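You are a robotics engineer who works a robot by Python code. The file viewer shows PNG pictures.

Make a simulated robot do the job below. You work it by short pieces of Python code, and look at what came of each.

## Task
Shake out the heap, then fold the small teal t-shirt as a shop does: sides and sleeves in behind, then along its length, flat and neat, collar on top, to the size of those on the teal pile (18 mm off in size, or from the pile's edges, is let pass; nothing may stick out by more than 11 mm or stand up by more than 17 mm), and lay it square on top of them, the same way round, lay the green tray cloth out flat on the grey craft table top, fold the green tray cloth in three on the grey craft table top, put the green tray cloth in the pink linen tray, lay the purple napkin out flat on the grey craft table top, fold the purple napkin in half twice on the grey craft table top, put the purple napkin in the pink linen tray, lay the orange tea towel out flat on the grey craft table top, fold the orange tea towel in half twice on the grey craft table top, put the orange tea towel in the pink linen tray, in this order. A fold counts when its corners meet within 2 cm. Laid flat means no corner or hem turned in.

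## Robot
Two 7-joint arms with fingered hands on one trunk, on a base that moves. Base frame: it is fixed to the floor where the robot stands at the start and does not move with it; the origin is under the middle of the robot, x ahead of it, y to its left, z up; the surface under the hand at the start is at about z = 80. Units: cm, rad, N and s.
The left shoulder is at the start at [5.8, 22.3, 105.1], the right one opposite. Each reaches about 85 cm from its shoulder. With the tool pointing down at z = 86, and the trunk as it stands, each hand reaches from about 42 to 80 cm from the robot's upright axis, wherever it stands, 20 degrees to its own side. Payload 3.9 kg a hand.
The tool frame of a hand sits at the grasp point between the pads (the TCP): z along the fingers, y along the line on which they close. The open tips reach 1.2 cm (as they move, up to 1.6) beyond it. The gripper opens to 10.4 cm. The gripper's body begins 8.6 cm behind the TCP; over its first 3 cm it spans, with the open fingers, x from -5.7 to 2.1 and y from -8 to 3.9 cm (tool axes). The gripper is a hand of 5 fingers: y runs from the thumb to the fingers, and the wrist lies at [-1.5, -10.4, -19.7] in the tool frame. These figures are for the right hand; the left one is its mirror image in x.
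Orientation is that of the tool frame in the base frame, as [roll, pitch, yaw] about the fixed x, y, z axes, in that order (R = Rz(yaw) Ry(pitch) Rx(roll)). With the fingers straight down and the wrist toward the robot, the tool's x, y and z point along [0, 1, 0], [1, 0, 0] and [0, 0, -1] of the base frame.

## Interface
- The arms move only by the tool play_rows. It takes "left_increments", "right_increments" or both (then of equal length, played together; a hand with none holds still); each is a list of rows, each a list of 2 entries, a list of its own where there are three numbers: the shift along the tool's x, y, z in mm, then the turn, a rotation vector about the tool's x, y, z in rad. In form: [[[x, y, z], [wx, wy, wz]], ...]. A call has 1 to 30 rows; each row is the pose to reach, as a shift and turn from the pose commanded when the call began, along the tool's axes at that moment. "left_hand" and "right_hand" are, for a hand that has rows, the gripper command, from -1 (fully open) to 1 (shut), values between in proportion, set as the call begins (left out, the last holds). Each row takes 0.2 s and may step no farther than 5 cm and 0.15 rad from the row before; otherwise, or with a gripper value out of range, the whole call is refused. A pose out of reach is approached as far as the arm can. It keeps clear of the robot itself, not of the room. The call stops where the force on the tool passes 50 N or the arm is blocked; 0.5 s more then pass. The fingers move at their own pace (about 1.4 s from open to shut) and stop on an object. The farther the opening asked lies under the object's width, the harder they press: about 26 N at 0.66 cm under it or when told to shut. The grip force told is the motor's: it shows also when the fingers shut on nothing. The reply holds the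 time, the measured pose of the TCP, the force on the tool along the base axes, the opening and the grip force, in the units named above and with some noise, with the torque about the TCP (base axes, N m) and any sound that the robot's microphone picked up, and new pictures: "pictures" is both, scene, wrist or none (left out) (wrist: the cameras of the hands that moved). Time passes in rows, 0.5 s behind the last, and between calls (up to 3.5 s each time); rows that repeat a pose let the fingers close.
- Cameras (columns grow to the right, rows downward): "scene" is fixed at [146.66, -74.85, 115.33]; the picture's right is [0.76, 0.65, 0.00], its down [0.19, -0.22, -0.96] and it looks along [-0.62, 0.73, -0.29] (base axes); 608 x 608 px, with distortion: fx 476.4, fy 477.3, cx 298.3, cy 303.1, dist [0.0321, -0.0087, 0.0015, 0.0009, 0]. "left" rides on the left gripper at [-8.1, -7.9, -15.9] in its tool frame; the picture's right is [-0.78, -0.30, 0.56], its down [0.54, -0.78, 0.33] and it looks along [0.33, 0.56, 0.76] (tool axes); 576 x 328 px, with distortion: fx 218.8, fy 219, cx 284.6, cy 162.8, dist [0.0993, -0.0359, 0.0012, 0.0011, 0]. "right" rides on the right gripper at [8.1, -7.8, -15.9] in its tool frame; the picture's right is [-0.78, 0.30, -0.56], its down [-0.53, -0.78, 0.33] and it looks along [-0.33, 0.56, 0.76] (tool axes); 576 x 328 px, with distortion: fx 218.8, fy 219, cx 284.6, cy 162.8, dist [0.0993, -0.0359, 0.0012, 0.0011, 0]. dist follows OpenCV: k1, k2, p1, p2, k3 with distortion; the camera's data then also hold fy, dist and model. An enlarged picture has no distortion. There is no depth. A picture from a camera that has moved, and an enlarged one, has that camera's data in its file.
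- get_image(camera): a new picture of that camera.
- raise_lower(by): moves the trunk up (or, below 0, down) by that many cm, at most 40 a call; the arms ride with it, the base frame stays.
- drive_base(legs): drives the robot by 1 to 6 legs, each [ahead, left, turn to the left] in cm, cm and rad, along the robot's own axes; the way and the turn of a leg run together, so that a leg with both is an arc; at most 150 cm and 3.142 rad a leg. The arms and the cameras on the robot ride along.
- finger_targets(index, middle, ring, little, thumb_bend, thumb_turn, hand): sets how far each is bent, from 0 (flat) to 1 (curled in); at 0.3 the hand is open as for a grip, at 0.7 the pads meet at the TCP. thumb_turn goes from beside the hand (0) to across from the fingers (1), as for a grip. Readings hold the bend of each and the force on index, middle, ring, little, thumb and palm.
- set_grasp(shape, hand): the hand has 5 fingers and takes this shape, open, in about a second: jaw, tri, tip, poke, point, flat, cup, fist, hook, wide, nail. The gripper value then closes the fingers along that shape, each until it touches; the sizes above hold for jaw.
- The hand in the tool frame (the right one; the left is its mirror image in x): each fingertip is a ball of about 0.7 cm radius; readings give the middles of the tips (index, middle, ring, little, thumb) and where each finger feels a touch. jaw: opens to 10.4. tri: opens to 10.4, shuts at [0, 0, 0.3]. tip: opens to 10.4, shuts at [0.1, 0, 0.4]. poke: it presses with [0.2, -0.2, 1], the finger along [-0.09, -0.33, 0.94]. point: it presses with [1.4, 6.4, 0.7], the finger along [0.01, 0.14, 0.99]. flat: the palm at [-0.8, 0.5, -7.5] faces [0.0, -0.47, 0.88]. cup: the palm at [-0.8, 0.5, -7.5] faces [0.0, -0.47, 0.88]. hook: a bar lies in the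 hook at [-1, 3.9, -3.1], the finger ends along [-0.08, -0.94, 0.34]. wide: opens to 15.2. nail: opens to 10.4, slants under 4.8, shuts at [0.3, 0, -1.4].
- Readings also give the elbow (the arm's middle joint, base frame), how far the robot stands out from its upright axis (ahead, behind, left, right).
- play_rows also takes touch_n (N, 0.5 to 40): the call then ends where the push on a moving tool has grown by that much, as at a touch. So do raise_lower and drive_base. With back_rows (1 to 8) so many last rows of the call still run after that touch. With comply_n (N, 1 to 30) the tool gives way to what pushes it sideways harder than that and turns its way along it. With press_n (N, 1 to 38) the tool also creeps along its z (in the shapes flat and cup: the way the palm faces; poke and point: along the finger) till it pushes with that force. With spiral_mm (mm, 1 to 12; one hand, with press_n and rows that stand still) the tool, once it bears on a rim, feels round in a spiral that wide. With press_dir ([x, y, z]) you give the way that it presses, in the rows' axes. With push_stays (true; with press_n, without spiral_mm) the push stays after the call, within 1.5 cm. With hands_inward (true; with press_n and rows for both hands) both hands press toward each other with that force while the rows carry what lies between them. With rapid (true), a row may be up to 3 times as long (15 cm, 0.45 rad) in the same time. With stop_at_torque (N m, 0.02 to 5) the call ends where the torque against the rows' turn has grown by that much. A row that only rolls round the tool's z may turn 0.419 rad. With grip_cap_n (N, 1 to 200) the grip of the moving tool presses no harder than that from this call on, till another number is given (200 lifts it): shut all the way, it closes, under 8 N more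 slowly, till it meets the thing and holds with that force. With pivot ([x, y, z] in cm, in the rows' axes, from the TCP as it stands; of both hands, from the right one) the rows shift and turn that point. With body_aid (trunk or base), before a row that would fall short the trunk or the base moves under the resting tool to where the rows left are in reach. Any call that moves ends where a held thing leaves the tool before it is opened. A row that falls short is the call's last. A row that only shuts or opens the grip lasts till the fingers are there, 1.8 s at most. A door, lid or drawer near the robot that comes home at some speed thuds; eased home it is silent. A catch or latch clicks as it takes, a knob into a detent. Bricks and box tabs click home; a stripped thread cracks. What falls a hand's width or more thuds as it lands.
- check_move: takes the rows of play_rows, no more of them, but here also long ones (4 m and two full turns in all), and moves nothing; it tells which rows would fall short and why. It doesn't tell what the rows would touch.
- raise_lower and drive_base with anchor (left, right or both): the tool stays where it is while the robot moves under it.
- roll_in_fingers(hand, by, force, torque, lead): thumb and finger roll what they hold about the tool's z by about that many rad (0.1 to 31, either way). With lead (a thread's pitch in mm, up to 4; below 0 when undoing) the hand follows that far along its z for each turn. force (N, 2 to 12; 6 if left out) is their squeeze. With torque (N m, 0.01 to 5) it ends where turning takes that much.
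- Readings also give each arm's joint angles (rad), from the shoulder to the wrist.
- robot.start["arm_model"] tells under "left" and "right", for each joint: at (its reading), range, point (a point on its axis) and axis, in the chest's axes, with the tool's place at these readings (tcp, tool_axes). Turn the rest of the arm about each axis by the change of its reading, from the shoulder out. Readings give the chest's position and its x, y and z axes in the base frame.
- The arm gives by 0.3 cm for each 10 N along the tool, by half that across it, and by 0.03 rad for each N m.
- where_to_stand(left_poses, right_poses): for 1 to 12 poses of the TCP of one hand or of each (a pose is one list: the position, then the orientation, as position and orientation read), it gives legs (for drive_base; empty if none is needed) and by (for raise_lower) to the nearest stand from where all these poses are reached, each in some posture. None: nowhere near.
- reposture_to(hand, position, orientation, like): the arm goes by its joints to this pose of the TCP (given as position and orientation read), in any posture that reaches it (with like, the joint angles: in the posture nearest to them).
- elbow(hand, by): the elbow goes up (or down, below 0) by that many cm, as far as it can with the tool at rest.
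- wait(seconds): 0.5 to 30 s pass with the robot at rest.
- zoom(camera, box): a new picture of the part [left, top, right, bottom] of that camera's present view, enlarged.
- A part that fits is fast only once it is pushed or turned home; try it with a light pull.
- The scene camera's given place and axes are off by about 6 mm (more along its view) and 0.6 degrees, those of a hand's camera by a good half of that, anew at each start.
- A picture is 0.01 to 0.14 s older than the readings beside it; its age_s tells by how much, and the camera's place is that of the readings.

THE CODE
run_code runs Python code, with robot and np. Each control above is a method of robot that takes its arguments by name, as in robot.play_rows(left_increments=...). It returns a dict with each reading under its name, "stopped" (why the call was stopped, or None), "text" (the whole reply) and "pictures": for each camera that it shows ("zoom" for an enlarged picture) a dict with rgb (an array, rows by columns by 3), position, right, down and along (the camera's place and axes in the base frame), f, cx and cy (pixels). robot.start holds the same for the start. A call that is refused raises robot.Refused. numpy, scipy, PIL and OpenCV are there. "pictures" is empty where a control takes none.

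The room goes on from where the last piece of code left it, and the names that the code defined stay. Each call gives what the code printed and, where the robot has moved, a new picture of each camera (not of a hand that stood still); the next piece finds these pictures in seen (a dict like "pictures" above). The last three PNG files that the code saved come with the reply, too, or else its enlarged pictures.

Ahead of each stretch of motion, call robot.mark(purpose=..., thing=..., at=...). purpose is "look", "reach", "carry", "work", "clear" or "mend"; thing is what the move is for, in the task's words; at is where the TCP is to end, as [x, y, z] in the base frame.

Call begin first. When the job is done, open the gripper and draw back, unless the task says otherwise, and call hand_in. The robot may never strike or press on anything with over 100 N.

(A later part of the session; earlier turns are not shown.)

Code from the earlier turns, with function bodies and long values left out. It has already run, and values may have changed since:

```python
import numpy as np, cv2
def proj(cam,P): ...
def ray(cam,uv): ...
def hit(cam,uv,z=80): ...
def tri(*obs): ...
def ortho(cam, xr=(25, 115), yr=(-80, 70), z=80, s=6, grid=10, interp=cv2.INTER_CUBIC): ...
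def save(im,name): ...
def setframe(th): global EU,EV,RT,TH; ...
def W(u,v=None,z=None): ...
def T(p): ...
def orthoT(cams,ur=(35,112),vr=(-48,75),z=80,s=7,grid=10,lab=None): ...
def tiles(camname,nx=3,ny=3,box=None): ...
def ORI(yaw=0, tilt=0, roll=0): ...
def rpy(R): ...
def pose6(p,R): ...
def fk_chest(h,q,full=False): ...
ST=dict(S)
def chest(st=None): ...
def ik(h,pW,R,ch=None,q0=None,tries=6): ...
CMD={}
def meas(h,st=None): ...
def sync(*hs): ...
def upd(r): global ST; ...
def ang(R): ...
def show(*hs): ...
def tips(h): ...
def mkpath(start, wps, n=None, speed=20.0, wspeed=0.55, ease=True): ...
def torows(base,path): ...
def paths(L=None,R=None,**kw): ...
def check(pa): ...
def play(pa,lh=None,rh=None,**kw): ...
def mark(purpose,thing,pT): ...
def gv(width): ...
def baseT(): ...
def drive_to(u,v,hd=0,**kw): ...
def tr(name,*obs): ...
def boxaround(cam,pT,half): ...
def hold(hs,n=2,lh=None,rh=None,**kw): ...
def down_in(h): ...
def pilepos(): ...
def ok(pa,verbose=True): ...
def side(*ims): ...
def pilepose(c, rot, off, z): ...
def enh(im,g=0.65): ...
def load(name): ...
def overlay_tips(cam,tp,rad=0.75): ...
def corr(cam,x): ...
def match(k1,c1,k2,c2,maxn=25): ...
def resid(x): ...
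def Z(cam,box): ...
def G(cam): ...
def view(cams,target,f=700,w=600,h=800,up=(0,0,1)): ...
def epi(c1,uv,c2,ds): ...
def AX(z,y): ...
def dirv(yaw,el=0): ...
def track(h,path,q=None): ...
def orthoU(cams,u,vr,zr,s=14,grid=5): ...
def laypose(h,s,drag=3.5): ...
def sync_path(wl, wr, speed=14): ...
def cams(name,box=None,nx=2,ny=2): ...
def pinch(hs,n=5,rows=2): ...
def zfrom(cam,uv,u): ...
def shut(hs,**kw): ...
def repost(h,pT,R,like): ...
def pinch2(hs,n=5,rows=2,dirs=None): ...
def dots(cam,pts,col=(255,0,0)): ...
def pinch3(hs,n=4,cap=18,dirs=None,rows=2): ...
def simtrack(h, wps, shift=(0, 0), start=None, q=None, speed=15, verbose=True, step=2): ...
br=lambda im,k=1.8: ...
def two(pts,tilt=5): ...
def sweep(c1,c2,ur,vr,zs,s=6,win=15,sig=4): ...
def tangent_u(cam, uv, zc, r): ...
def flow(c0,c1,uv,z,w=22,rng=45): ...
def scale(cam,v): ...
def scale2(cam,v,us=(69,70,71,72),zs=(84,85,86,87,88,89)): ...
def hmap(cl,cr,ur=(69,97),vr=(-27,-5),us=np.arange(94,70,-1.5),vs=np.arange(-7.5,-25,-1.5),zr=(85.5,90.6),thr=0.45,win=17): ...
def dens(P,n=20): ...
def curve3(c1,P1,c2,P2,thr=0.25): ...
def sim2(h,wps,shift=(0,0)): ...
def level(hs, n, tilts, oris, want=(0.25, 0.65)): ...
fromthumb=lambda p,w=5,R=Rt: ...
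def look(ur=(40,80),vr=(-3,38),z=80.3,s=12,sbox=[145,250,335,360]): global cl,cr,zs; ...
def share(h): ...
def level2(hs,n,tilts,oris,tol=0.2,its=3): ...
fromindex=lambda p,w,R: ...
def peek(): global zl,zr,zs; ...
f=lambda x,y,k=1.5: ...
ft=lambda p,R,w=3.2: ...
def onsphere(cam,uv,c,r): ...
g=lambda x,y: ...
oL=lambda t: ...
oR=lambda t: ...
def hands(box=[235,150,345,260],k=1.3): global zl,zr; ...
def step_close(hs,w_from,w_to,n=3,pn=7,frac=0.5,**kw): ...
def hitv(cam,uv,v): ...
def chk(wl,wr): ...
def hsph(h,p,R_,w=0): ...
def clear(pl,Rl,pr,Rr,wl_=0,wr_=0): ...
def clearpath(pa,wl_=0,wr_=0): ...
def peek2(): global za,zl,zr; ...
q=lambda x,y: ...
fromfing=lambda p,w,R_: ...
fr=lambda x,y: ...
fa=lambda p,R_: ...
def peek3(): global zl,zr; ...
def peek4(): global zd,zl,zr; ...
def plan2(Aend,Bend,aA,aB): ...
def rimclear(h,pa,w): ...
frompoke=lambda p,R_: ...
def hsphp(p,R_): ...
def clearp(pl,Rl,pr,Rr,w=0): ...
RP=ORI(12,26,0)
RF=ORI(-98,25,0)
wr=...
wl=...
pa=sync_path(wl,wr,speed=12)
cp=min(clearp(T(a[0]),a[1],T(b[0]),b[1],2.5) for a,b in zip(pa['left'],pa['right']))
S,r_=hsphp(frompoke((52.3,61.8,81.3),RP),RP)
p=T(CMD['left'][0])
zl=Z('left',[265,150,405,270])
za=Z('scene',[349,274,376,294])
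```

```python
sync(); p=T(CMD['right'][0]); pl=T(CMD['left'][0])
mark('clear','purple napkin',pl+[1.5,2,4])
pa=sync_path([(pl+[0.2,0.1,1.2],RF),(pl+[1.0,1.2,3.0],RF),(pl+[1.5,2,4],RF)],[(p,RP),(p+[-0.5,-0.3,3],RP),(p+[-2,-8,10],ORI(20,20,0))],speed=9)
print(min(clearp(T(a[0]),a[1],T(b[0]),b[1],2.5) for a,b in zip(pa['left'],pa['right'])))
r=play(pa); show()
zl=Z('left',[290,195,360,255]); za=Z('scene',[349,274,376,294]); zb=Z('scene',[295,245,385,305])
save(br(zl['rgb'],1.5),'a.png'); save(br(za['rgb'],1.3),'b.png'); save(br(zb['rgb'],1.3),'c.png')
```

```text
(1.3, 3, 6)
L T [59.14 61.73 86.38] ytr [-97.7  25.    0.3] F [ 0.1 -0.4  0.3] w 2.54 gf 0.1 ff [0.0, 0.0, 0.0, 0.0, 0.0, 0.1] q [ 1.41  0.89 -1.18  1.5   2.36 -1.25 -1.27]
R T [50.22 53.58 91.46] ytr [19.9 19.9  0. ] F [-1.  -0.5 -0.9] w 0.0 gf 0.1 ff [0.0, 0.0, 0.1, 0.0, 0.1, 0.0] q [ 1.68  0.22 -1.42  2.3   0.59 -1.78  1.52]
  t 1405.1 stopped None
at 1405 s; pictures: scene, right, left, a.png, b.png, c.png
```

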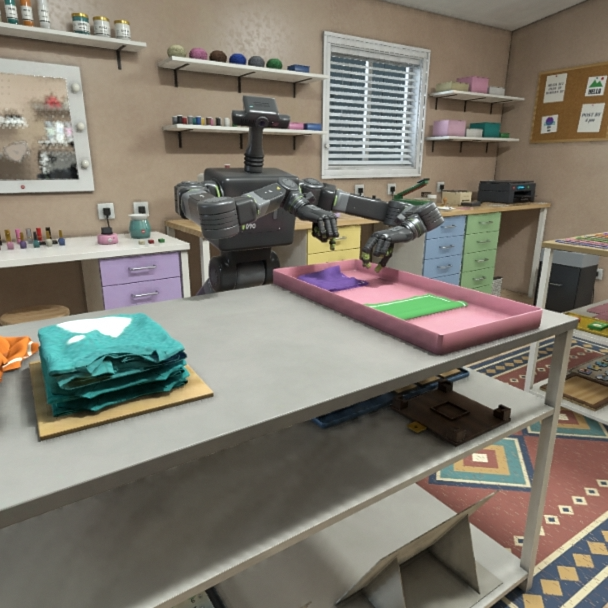

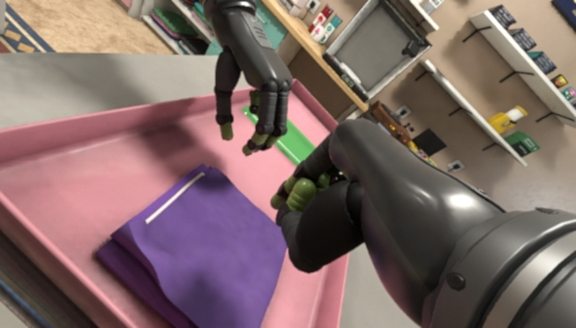

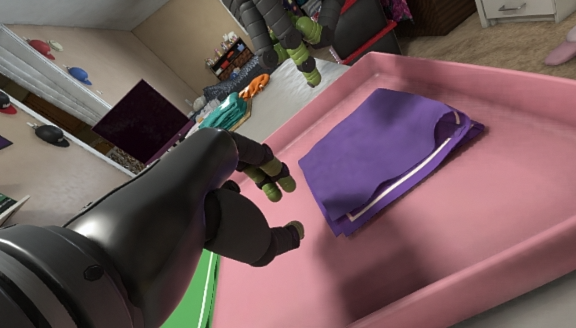

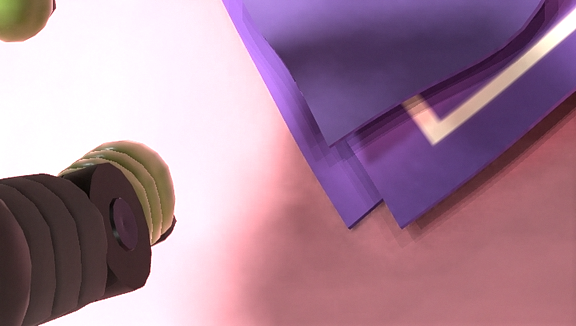

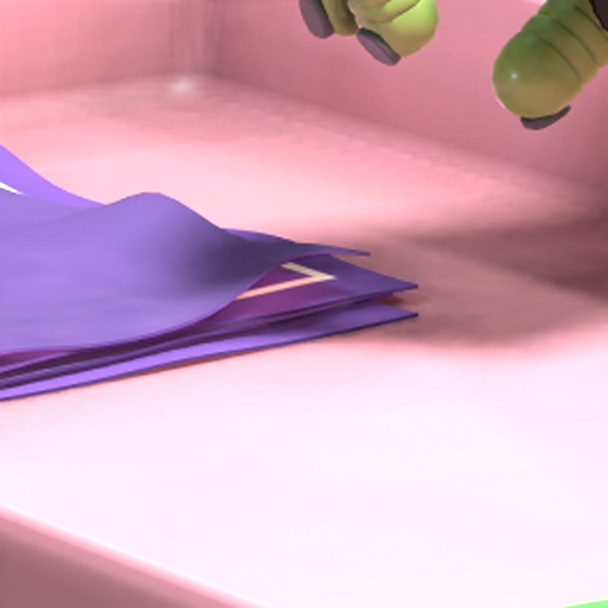

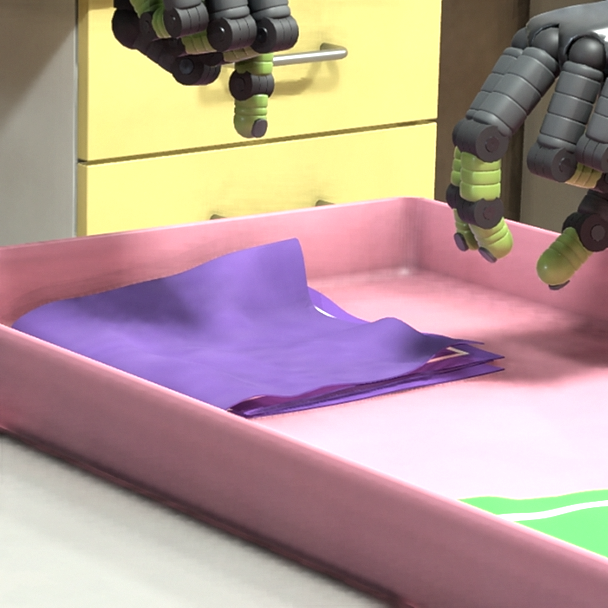

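```python
c1=tr('L1',(zl,(350,228)),(za,(418,314)))
c3=tr('L3',(zl,(402,229)),(za,(418,286)))
c4=tr('L4',(zl,(330,148)),(za,(370,254)))
c2=zfrom(za,(394,295),c3[0]-0.15); print(c2)
cs=[c1,c2,c3,c4]
print(np.round([[np.linalg.norm((a-b)) for a in cs] for b in cs],2))
zo=Z('scene',[0,310,90,400]); save(zo['rgb'],'a.png')
```

```text
L1 [57.87 62.14 80.66] [0.19 0.19]
L3 [56.97 62.92 80.9 ] [0.18 0.18]
L4 [57.27 61.44 81.78] [0.17 0.17]
[56.82 62.68 80.65]
[[0.   1.17 1.21 1.45]
 [1.17 0.   0.37 1.73]
 [1.21 0.37 0.   1.74]
 [1.45 1.73 1.74 0.  ]]
at 1405 s; pictures: a.png
```

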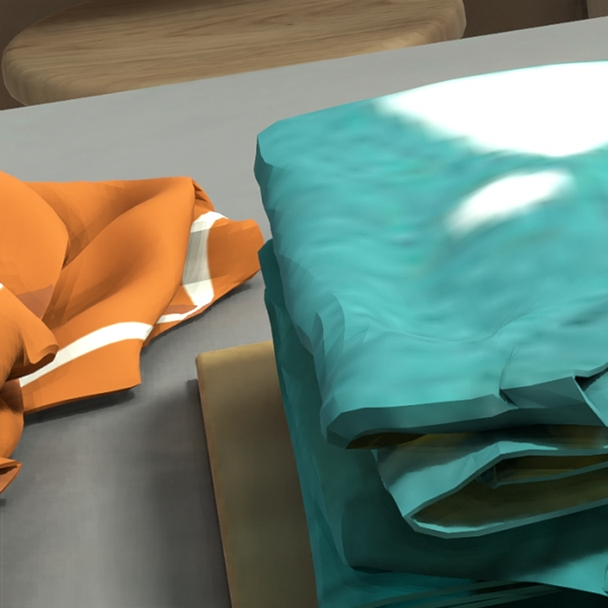

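```python
print({k:ST[k] for k in ST if 'stand' in k or 'out' in k})
mark('reach','orange tea towel',(55,-38,100))
wr=[(np.array([52,40,98.]),ORI(12,12,0)),(np.array([55.5,23,100.]),ORI(5,5,0))]
wl=[(np.array([58,61,95.]),ORI(-70,15,0)),(np.array([57,54,102.]),ORI(-25,5,0))]
pa=sync_path(wl,wr,speed=18)
if ok(pa) and clearpath(pa,2.5,0)>2:
    r=play(pa)
    r=upd(robot.set_grasp(shape='tri',hand='right')); sync('right')
    drive_to(7.5,-12); show()
    cl=[G('left')]; cr=[G('right')]+tiles('right',2,2,[100,60,380,300])
    save(side(br(orthoT(cl,(45,100),(-50,-10),81.5,s=13,grid=5),1.1),orthoT(cr,(45,100),(-50,-10),81.5,s=13,grid=5)),'b.png')
```

```text
{'stands out': [59.2, 42.7, 54.1, 34.5], "right joints allow a turn about the tool's z of": [1.222, -4.538], "left joints allow a turn about the tool's z of": [1.92, -3.84]}
OK
clearance (6.8, 5, 3) row 0 of 14
base [  8.28 -11.72   0.11] None
L T [ 55.79  -4.43 101.66] ytr [-24.6   5.3  -0.1] F [-0.8 -0.4  0.7] w 2.54 gf 0.1 ff [0.0, 0.0, 0.0, 0.1, 0.0, 0.0] q [ 2.15  0.73 -1.45  2.05  1.41 -1.32  0.97]
R T [ 54.36 -35.39  99.84] ytr [4.7 5.1 0. ] F [-0.3  0.2  0.3] w 9.83 gf 0.1 ff [0.0, 0.0, 0.0, 0.0, 0.0, 0.0] q [ 1.76  1.1  -1.    2.22  1.29 -1.63  0.95]
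  t 1413.6 stopped None
at 1414 s; pictures: scene, right, left, b.png
```

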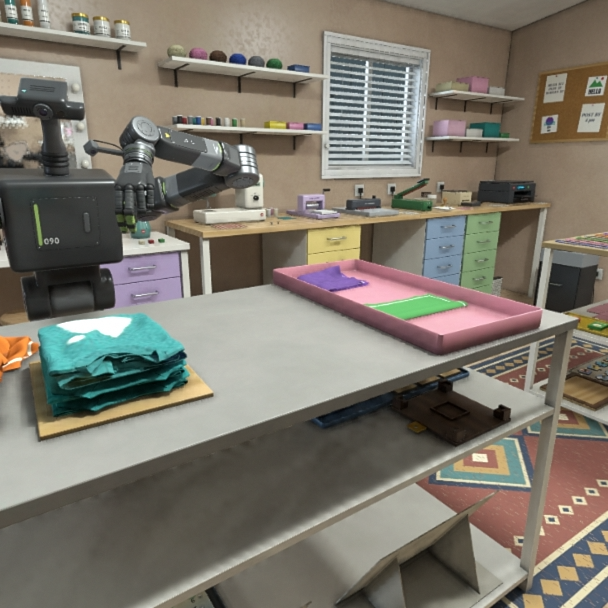

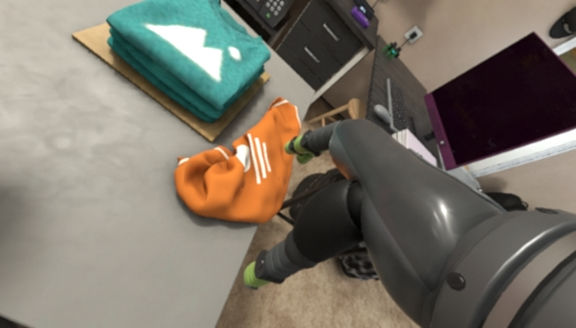

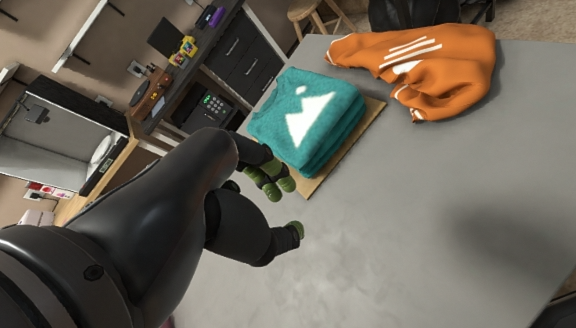

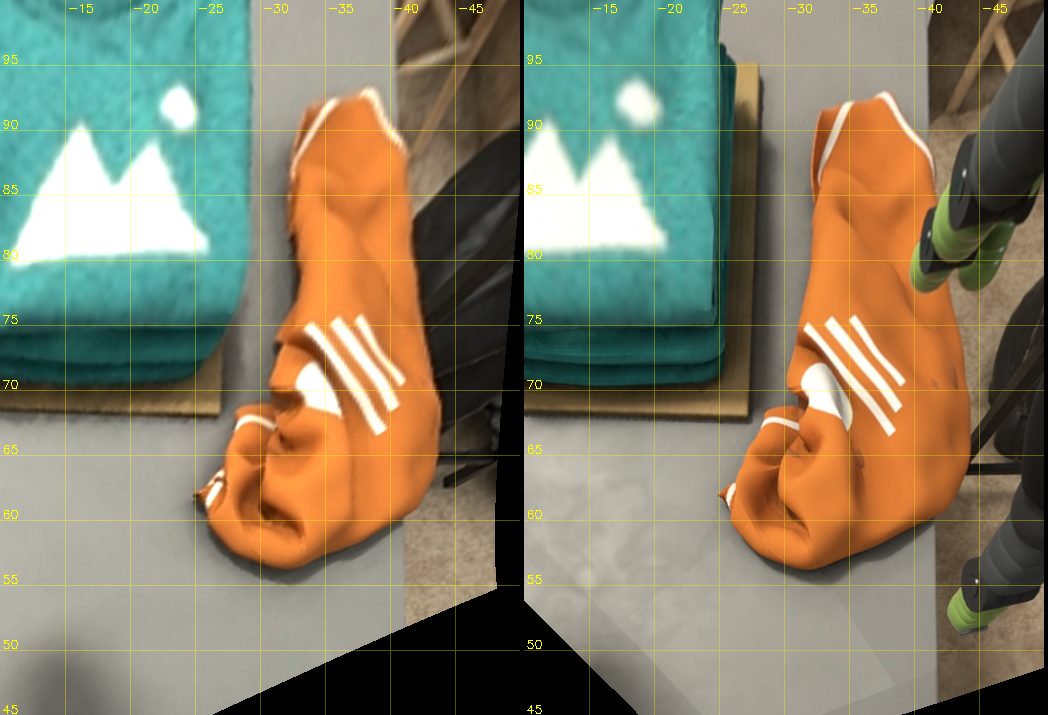

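```python
show()
zr=Z('right',[160,130,260,225]); zl=Z('left',[380,60,480,135]); za=Z('scene',[0,330,45,375])
zr2=Z('right',[240,85,320,150]); zl2=Z('left',[315,20,400,80])
save(cv2.resize(np.vstack([br(zr['rgb'],1.1),br(zl['rgb'],1.2)]),None,fx=1.5,fy=1.5,interpolation=cv2.INTER_CUBIC),'a.png'); save(br(za['rgb'],1.1),'b.png')
save(np.vstack([br(zr2['rgb'],1.1),br(zl2['rgb'],1.2)]),'c.png')
```

```text
L T [ 55.79  -4.43 101.66] ytr [-24.6   5.3  -0.1] F [-0.8 -0.4  0.7] w 2.54 gf 0.1 ff [0.0, 0.0, 0.0, 0.1, 0.0, 0.0] q [ 2.15  0.73 -1.45  2.05  1.41 -1.32  0.97]
R T [ 54.36 -35.39  99.84] ytr [4.7 5.1 0. ] F [-0.3  0.2  0.3] w 9.83 gf 0.1 ff [0.0, 0.0, 0.0, 0.0, 0.0, 0.0] q [ 1.76  1.1  -1.    2.22  1.29 -1.63  0.95]
  t 1413.6 stopped None
at 1414 s; pictures: a.png, b.png, c.png
```

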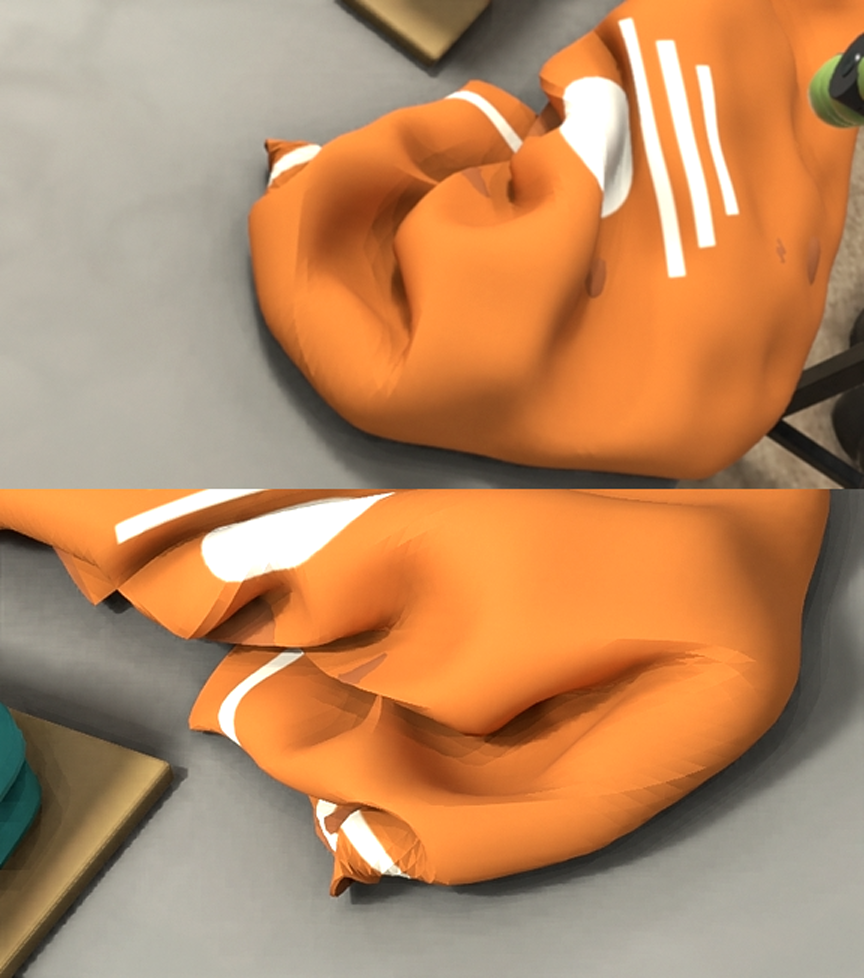

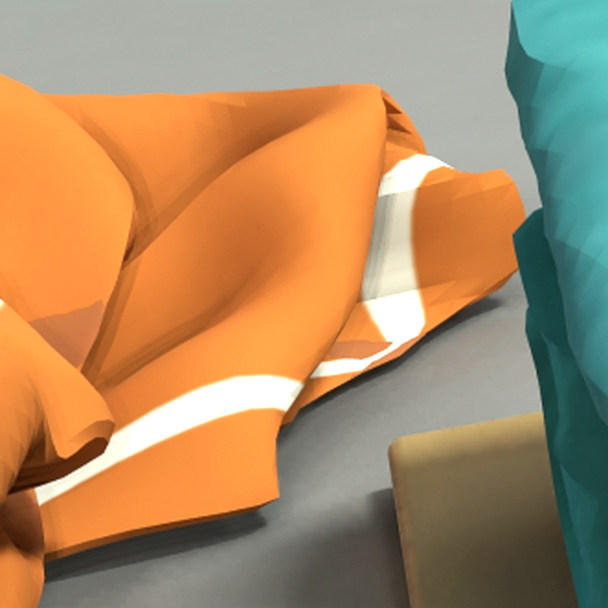

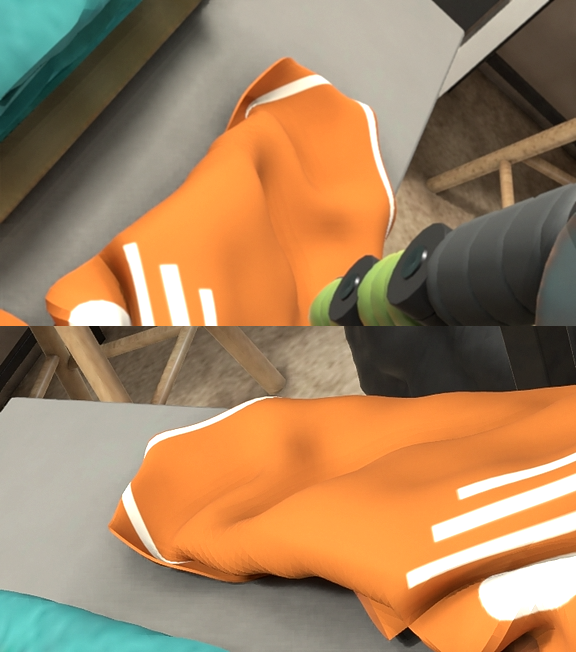

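```python
f=lambda x,y:(x/1.5,y/1.5); f2=lambda x,y:(x/1.5,y/1.5-326)
tr('tip',(zr,f(268,141)),(zl,f2(333,893)))
tr('tip-s',(zr,f(268,141)),(za,(523,215)))
tr('c2',(zr,f(471,80)),(zl,f2(190,728)),(za,(278,497)))
tr('ridge',(zr,f(250,208)),(zl,f2(440,882)))
zr3=Z('right',[168,148,204,176]); zl3=Z('left',[402,100,446,130])
save(cv2.resize(np.vstack([br(zr3['rgb'],1.15),br(zl3['rgb'],1.25)]),None,fx=1.5,fy=1.5,interpolation=cv2.INTER_CUBIC),'a.png')
for uv,u in (((505,170),61.5),((517,265),62),((410,335),64),((450,165),60.5),((380,88),61),((290,420),66)): print(uv,zfrom(za,uv,u).round(1))
```

```text
tip [ 62.08 -24.97  81.26] [0.06 0.06]
tip-s [ 62.24 -24.89  81.12] [0.06 0.06]
c2 [ 69.11 -28.56  80.29] [0.03 0.13 0.11]
ridge [ 59.83 -25.88  81.71] [0.01 0.01]
(505, 170) [ 61.5 -24.9  81.6]
(517, 265) [ 62.  -25.   80.3]
(410, 335) [ 64.  -26.5  80.3]
(450, 165) [ 60.5 -25.6  81.5]
(380, 88) [ 61.  -26.3  82.9]
(290, 420) [ 66.  -28.1  80.1]
at 1414 s; pictures: a.png
```

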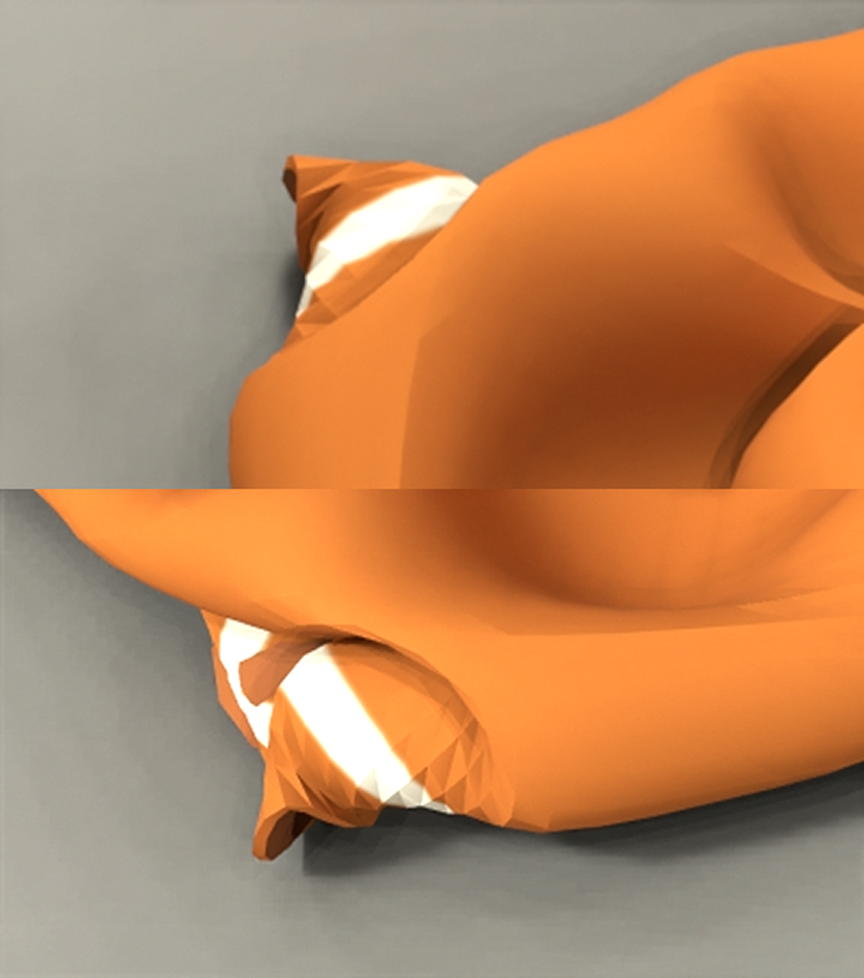

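```python
RT1=ORI(-28,6,0)
mark('reach','orange tea towel',(58.7,-28,81.6))
wr=[(np.array([57.5,-29,90.]),ORI(-20,6,0)),(np.array([58.6,-28.0,84.2]),RT1)]
pa=paths(R=wr,speed=14); print(sim2('right',wr))
if ok(pa) and clearpath(pa,2.5,6)>2:
    r=play(pa,rh=gv(4.6))
    r=play(paths(R=[(np.array([58.6,-28.0,81.0]),RT1)],speed=3),touch_n=2.0); show('right'); print(tips('right').round(1))
    zr=Z('right',[190,130,370,290]); zl=Z('left',[380,40,500,140]); save(np.vstack([br(zr['rgb'],1.2),br(zl['rgb'],1.2)]),'a.png')
```

```text
(np.float64(0.0), array([ 1.54,  0.67, -1.37,  2.12,  0.71, -1.91,  1.05]), array([ 1.75,  1.04, -1.05,  2.24,  1.21, -1.66,  1.73]), array([ 1.54,  0.67, -1.37,  2.12,  0.71, -1.91,  1.73]), array([ 41., -53.,  99.]))
OK
clearance (8.1, 0, 21) row 7 of 8
  STOPPED: stopped in row 7 (right hand): the force on the tool changed by as much as was asked; the commanded pose now lies on the row's line, as far along as the tool got
R T [ 58.41 -27.96  81.57] ytr [-27.8   5.8   0.1] F [-0.4 -0.2  1.6] w 4.54 gf 0.0 ff [0.1, 0.1, 0.0, 0.1, 0.6, 0.0] q [ 1.6   0.68 -1.52  2.12  0.72 -1.82  1.82]
  t 1417.9 stopped stopped in row 7 (right hand): the force on the tool changed by as much as was asked; the commanded pose now lies on the row's line, as far along as the tool got
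[[ 61.5 -28.6  81.5]
 [ 60.6 -30.2  81.5]
 [ 56.1 -29.6  86.9]
 [ 55.4 -30.6  87.6]
 [ 55.7 -26.5  81. ]]
at 1418 s; pictures: scene, right, a.png
```

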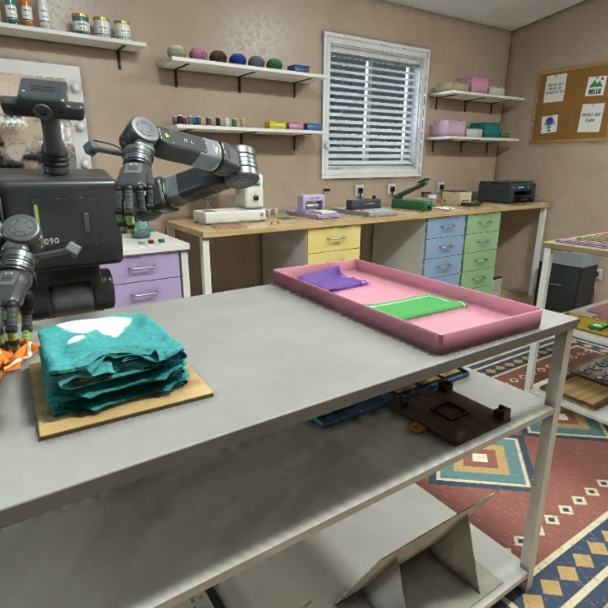

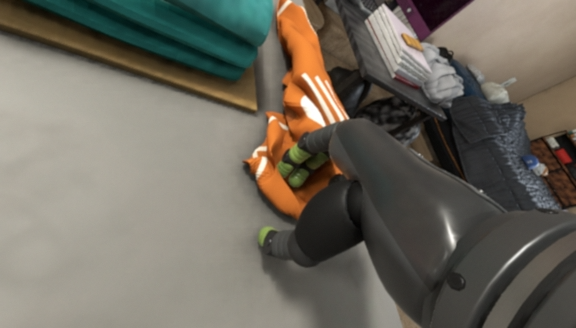

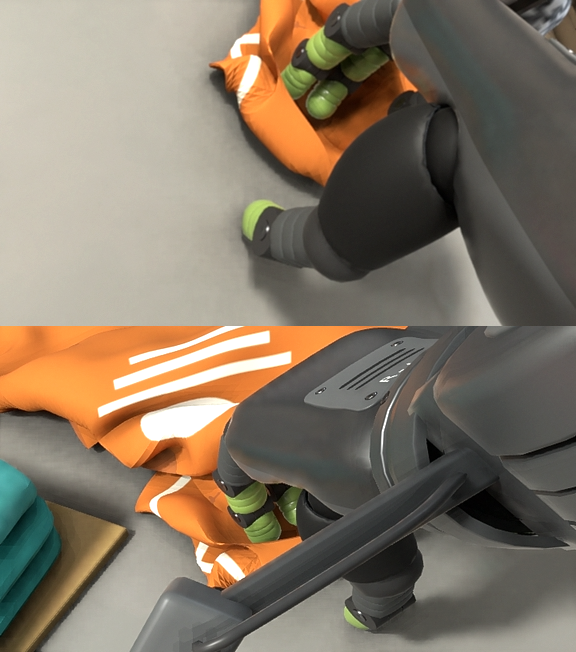

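```python
p=T(CMD['right'][0])
r=play(paths(R=[(p+[0.8,-0.4,0.1],RT1)],n=5),rh=1,grip_cap_n=11); r=hold(['right'],2); show('right')
mark('carry','orange tea towel',(52,-31,128))
r=play(paths(R=[(np.array([58,-30,89.]),ORI(-22,8,0))],speed=8)); show('right')
zl=Z('left',[330,0,530,140]); zr=Z('right',[160,80,400,320]); save(np.vstack([br(zr['rgb'],1.2),br(zl['rgb'],1.2)]),'a.png')
```

```text
R T [ 59.3  -28.49  81.51] ytr [-27.9   6.1   0. ] F [ 0.4 -0.8  1.4] w 0.0 gf 11.1 ff [0.1, 0.0, 0.0, 0.0, 0.0, 0.0] q [ 1.6   0.69 -1.52  2.1   0.71 -1.81  1.8 ]
  t 1420.2 stopped None
R T [ 58.08 -30.11  89.13] ytr [-22.3   7.8  -0.1] F [ 0.2 -0.4  0.3] w 0.0 gf 11.2 ff [0.0, 0.0, 0.0, 0.1, 0.1, 0.1] q [ 1.73  0.79 -1.41  2.21  0.85 -1.83  1.66]
  t 1422.0 stopped None
at 1422 s; pictures: scene, right, a.png
```

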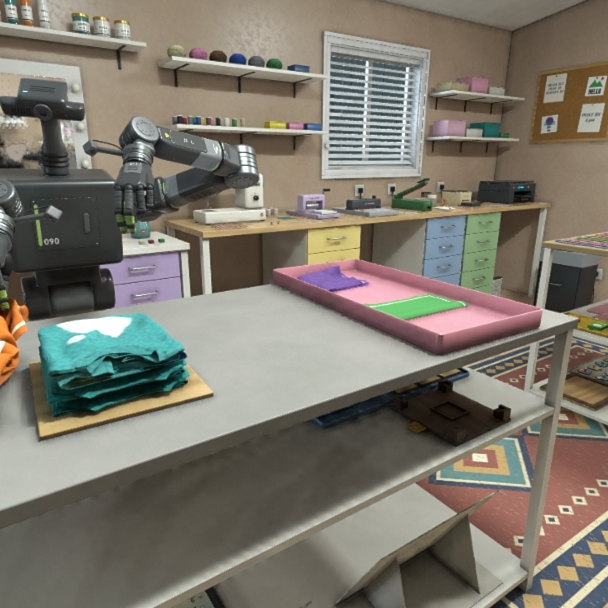

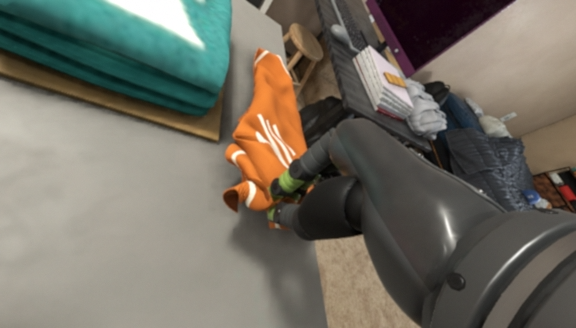

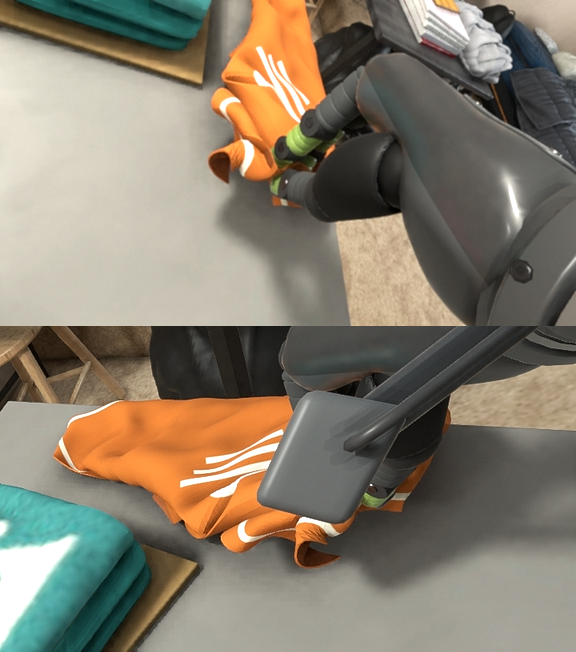

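```python
wr=[(np.array([57,-31,103.]),ORI(-8,20,0)),(np.array([54,-30,118.]),ORI(10,35,0)),(np.array([53,-22,130.]),ORI(25,48,0))]
wl=[(np.array([54,2,102.]),ORI(-35,15,0)),(np.array([52,6,102.]),ORI(-45,30,0)),(np.array([51,8,102.]),ORI(-50,42,0))]
pa=sync_path(wl,wr,speed=14); print(sim2('right',wr)); print(sim2('left',wl))
if ok(pa) and clearpath(pa,2.5,0)>2:
    r=play(pa); show()
    save(br(Z('scene',[0,100,250,350])['rgb'],1.1),'a.png')
```

```text
(np.float64(0.0), array([ 1.75,  0.78, -1.4 ,  2.  ,  0.85, -1.81,  0.9 ]), array([ 2.25,  0.99, -0.91,  2.28,  1.22, -1.35,  1.62]), array([ 2.25,  0.78, -0.91,  2.  ,  1.19, -1.35,  0.9 ]), array([ 35., -56., 116.]))
(np.float64(0.0), array([ 1.86,  0.82, -1.45,  2.1 ,  1.41, -1.27, -0.38]), array([ 2.13,  1.6 , -1.37,  2.32,  2.11, -0.39,  0.9 ]), array([ 1.86,  1.6 , -1.45,  2.31,  2.11, -0.39, -0.38]), array([ 15.,  43., 104.]))
OK
clearance (11.8, 5, 21) row 0 of 18
L T [ 51.23   7.79 102.14] ytr [-49.8  42.2  -0.2] F [-0.4  1.3  0. ] w 2.55 gf 0.1 ff [0.1, 0.1, 0.0, 0.0, 0.0, 0.0] q [ 1.8   1.6  -1.39  2.31  2.1  -0.38 -0.37]
R T [ 52.92 -22.02 130.02] ytr [24.9 48.2 -0.2] F [-0.1  0.1 -1.1] w 0.0 gf 11.2 ff [0.0, 0.1, 0.0, 0.0, 0.1, 0.0] q [ 2.24  0.78 -0.9   2.01  1.18 -1.36  0.9 ]
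  t 1427.0 stopped None
at 1427 s; pictures: scene, right, left, a.png
```

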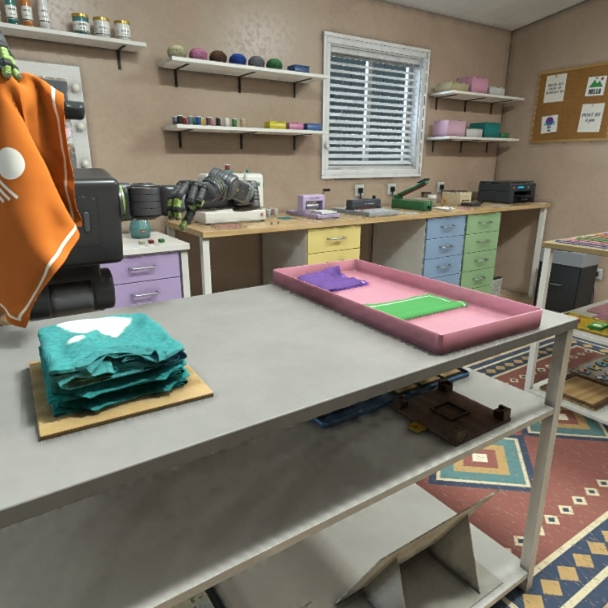

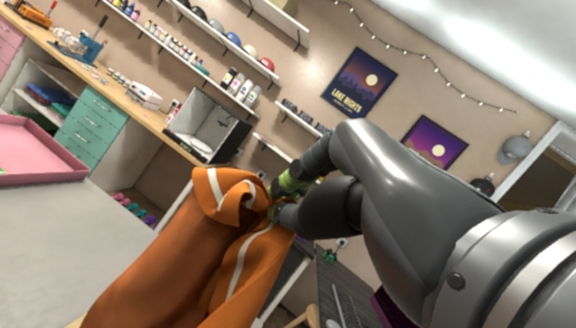

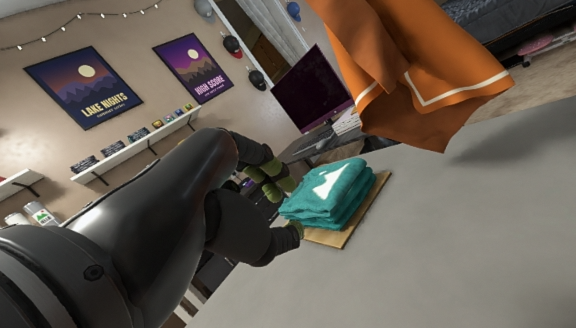

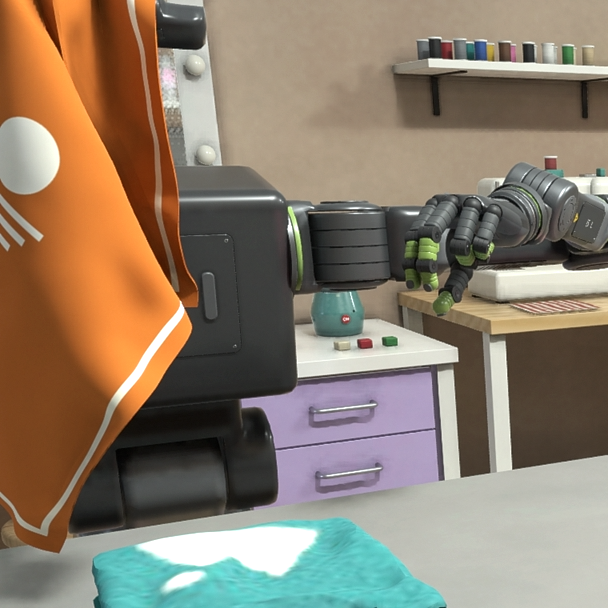

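```python
mark('carry','orange tea towel',(53,8,130))
drive_to(7.5,18.5); show()
za=Z('scene',[90,60,310,330]); save(br(za['rgb'],1.1),'a.png'); zl=Z('left',[300,0,540,170]); save(br(zl['rgb'],1.3),'b.png')
```

```text
base [ 7.17 17.95  0.11] None
L T [ 50.2   38.49 102.14] ytr [-49.6  42.1   0. ] F [ 0.  -0.4  0.2] w 2.55 gf 0.1 ff [0.0, 0.0, 0.0, 0.0, 0.0, 0.1] q [ 1.8   1.6  -1.39  2.31  2.11 -0.39 -0.38]
R T [ 52.01   8.67 130.11] ytr [25.3 48.  -0.3] F [-0.  -0.5 -1.2] w 0.0 gf 11.3 ff [0.0, 0.0, 0.1, 0.0, 0.1, 0.0] q [ 2.24  0.78 -0.9   2.01  1.18 -1.36  0.9 ]
  t 1430.0 stopped None
at 1431 s; pictures: scene, right, left, a.png, b.png
```

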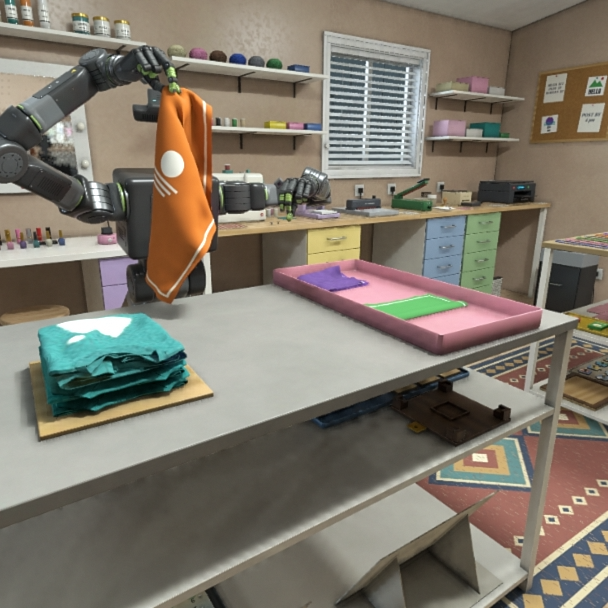

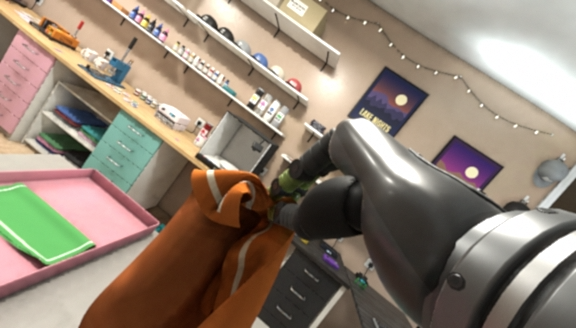

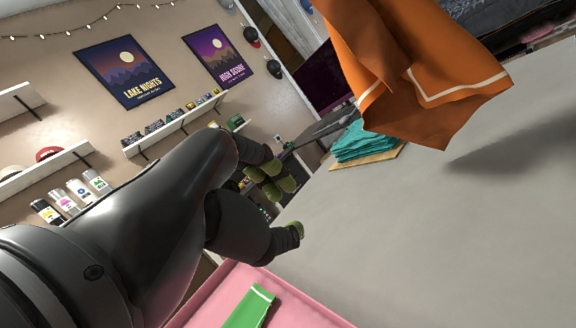

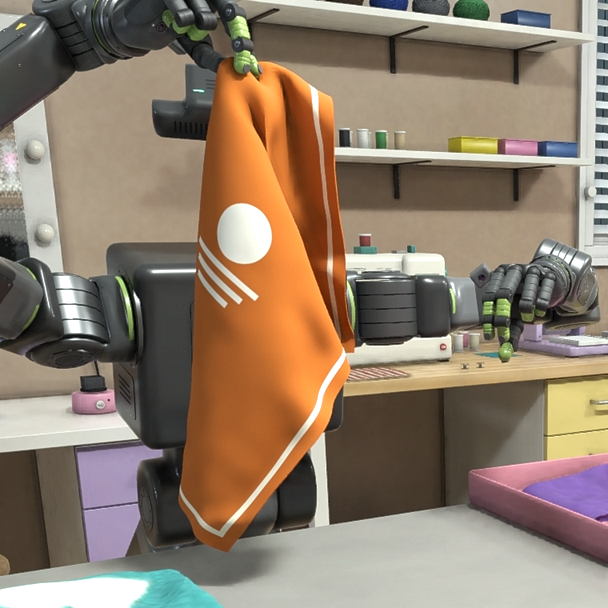

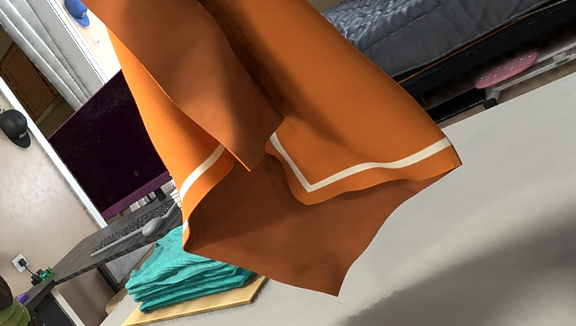

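```python
C1=tr('C1',(zl,(338,296)),(za,(229,553)))
C3=tr('C3',(zl,(252,172)),(za,(353,352)))
Fa=tr('fold a',(zl,(185,250)),(za,(348,375)))
print('C2 ray',[hitv(zl,(306,205),v).round(1) for v in (8,10,12,14)])
print('fold b',[hitv(zl,(462,164),v).round(1) for v in (0,3,6,9)])
print('top',[zfrom(za,(332,97),u).round(1) for u in (48,51,54)])
za2=Z('scene',[185,190,235,240]); zl2=Z('left',[365,40,445,110]); zr2=Z('right',[180,150,310,260])
save(br(za2['rgb'],1.2),'a.png'); save(np.vstack([br(zl2['rgb'],1.6),br(zr2['rgb'],1.4)]),'b.png')
```

```text
C1 [55.43  2.7  82.68] [0.39 0.39]
C3 [ 46.96  20.58 102.17] [0.55 0.55]
fold a [55.59 17.15 99.49] [1.08 1.08]
C2 ray [array([51.3,  8. , 95. ]), array([50.3, 10. , 95.7]), array([49.3, 12. , 96.4]), array([48.3, 14. , 97.2])]
fold b [array([43.7,  0. , 90.5]), array([43. ,  3. , 91.7]), array([42.3,  6. , 92.9]), array([41.6,  9. , 94.2])]
top [array([ 48. ,  19.2, 128.3]), array([ 51. ,  17.9, 128. ]), array([ 54. ,  16.6, 127.6])]
at 1435 s; pictures: a.png, b.png
```

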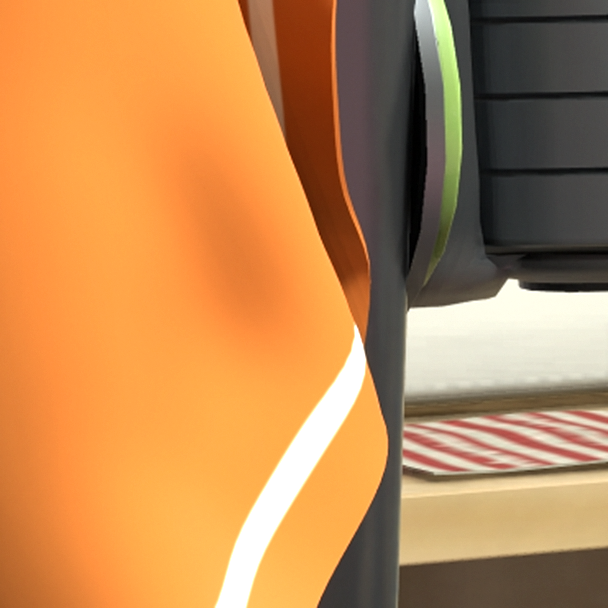

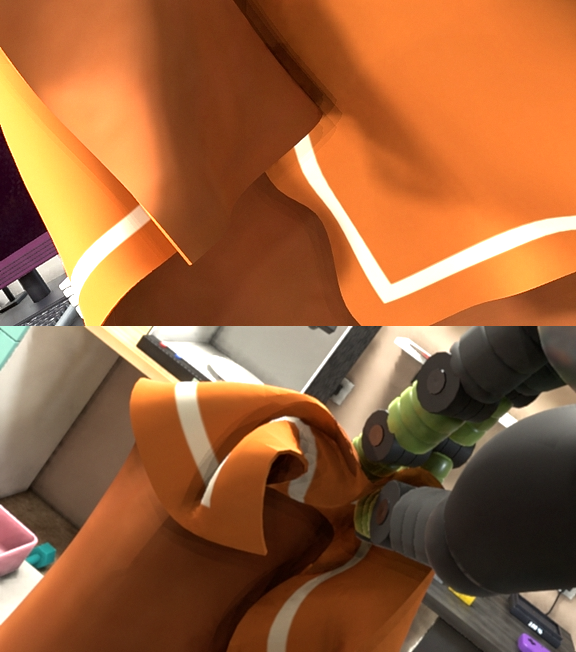

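```python
upd(robot.wait(seconds=2))
za=Z('scene',[175,170,245,250]); zl=Z('left',[340,10,460,130]); za_=Z('scene',[175,170,245,250])
save(side(br(za['rgb'],1.2),br(za_['rgb'],1.2)),'a.png'); save(cv2.resize(br(zl['rgb'],1.6),None,fx=1.5,fy=1.5),'b.png')
```

```text
at 1439 s; pictures: scene, a.png, b.png
```

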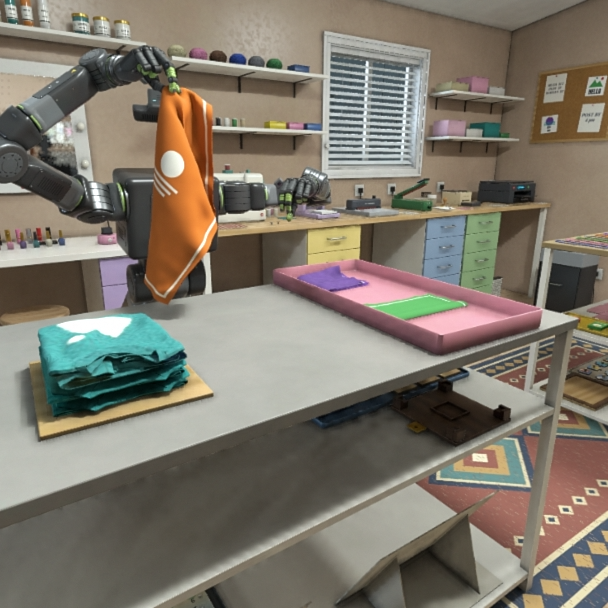

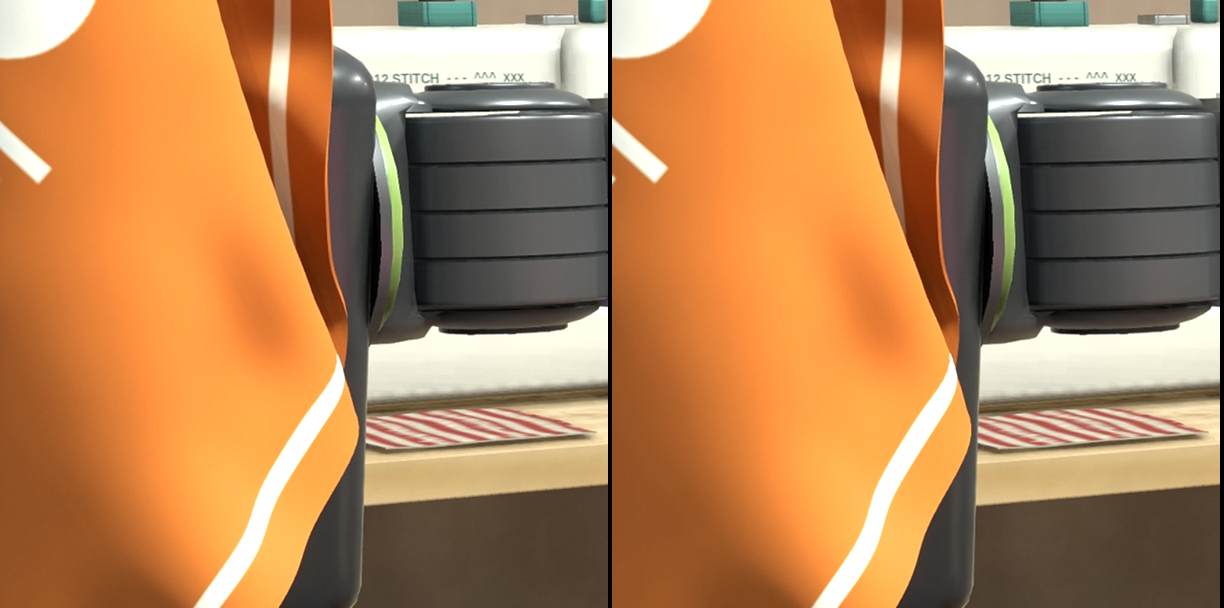

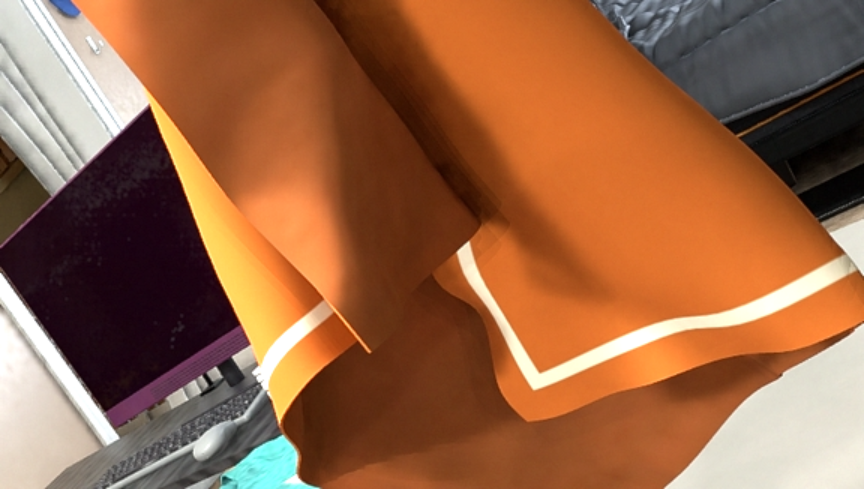

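```python
curve3(zl,[f(370,352),f(330,298),f(240,213),f(150,95)],za,[(335,450),(345,365),(346,315),(330,260),(327,150),(333,0)],0.4)
print(T(zl['position']).round(1))
for v in (12,14,16,18): print(hitv(zl,f(482,228),v).round(1),hitv(zl,f(400,135),v).round(1),hitv(zl,f(527,421),v).round(1))
```

```text
(246.66666666666666, 234.66666666666666) [[50.3, 17.6, 102.0]]
(220.0, 198.66666666666666) [[50.6, 17.4, 104.1]]
(160.0, 142.0) [[52.2, 16.5, 107.9]]
(100.0, 63.333333333333336) [[52.4, 16.8, 112.6]]
[ 33.1  45.5 108.9]
[ 48.2  12.  102.7] [ 48.9  12.  106.7] [50.2 12.  95.7]
[ 47.3  14.  103. ] [ 48.   14.  106.8] [49.1 14.  96.5]
[ 46.4  16.  103.4] [ 47.  16. 107.] [48.1 16.  97.3]
[ 45.5  18.  103.8] [ 46.1  18.  107.1] [47.1 18.  98.1]
at 1439 s; pictures: none, as the robot has not moved
```

```python
RA=ORI(-33,0,-72); zA=T(RA[:,2]); print(zA.round(2))
PA=np.array([49.7,16.2,103.9])
wl=[(np.array([53,30,104.]),ORI(-42,20,-40)),(PA-5.5*zA,RA)]
print(sim2('left',wl+[(PA,RA)]))
pa=paths(L=wl,speed=14)
if ok(pa) and clearpath(pa,3.5,0)>2:
    mark('reach','orange tea towel',PA)
    r=play(pa,lh=gv(3.4)); show('left'); print(tips('left').round(1))
    za=Z('scene',[175,170,255,250]); zl=Z('left',[220,90,420,270])
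    save(br(za['rgb'],1.2),'a.png'); save(cv2.resize(br(zl['rgb'],1.5),None,fx=1.5,fy=1.5),'b.png')
```

```text
[-0.52 -0.8  -0.31]
(np.float64(0.0), array([ 1.81,  0.84, -1.56,  1.82,  2.11, -0.81, -0.33]), array([ 1.86,  1.55, -1.38,  2.27,  2.6 , -0.43,  0.48]), array([ 1.86,  0.84, -1.56,  1.95,  2.53, -0.48,  0.48]), array([ 36.,  64., 107.]))
OK
clearance (23.6, 3, 2) row 15 of 16
L T [ 52.6   20.46 105.7 ] ytr [-33.2  -0.2 -71.7] F [-0.3  0.6 -0.8] w 3.4 gf 0.2 ff [0.0, 0.0, 0.0, 0.1, 0.1, 0.0] q [ 1.78  0.89 -1.38  1.84  2.51 -0.69  0.48]
  t 1443.0 stopped None
[[ 54.2  18.5 106.4]
 [ 54.5  19.2 104.7]
 [ 55.3  25.8 105.1]
 [ 55.7  26.9 104.2]
 [ 50.3  21.6 105.6]]
at 1443 s; pictures: scene, left, a.png, b.png
```

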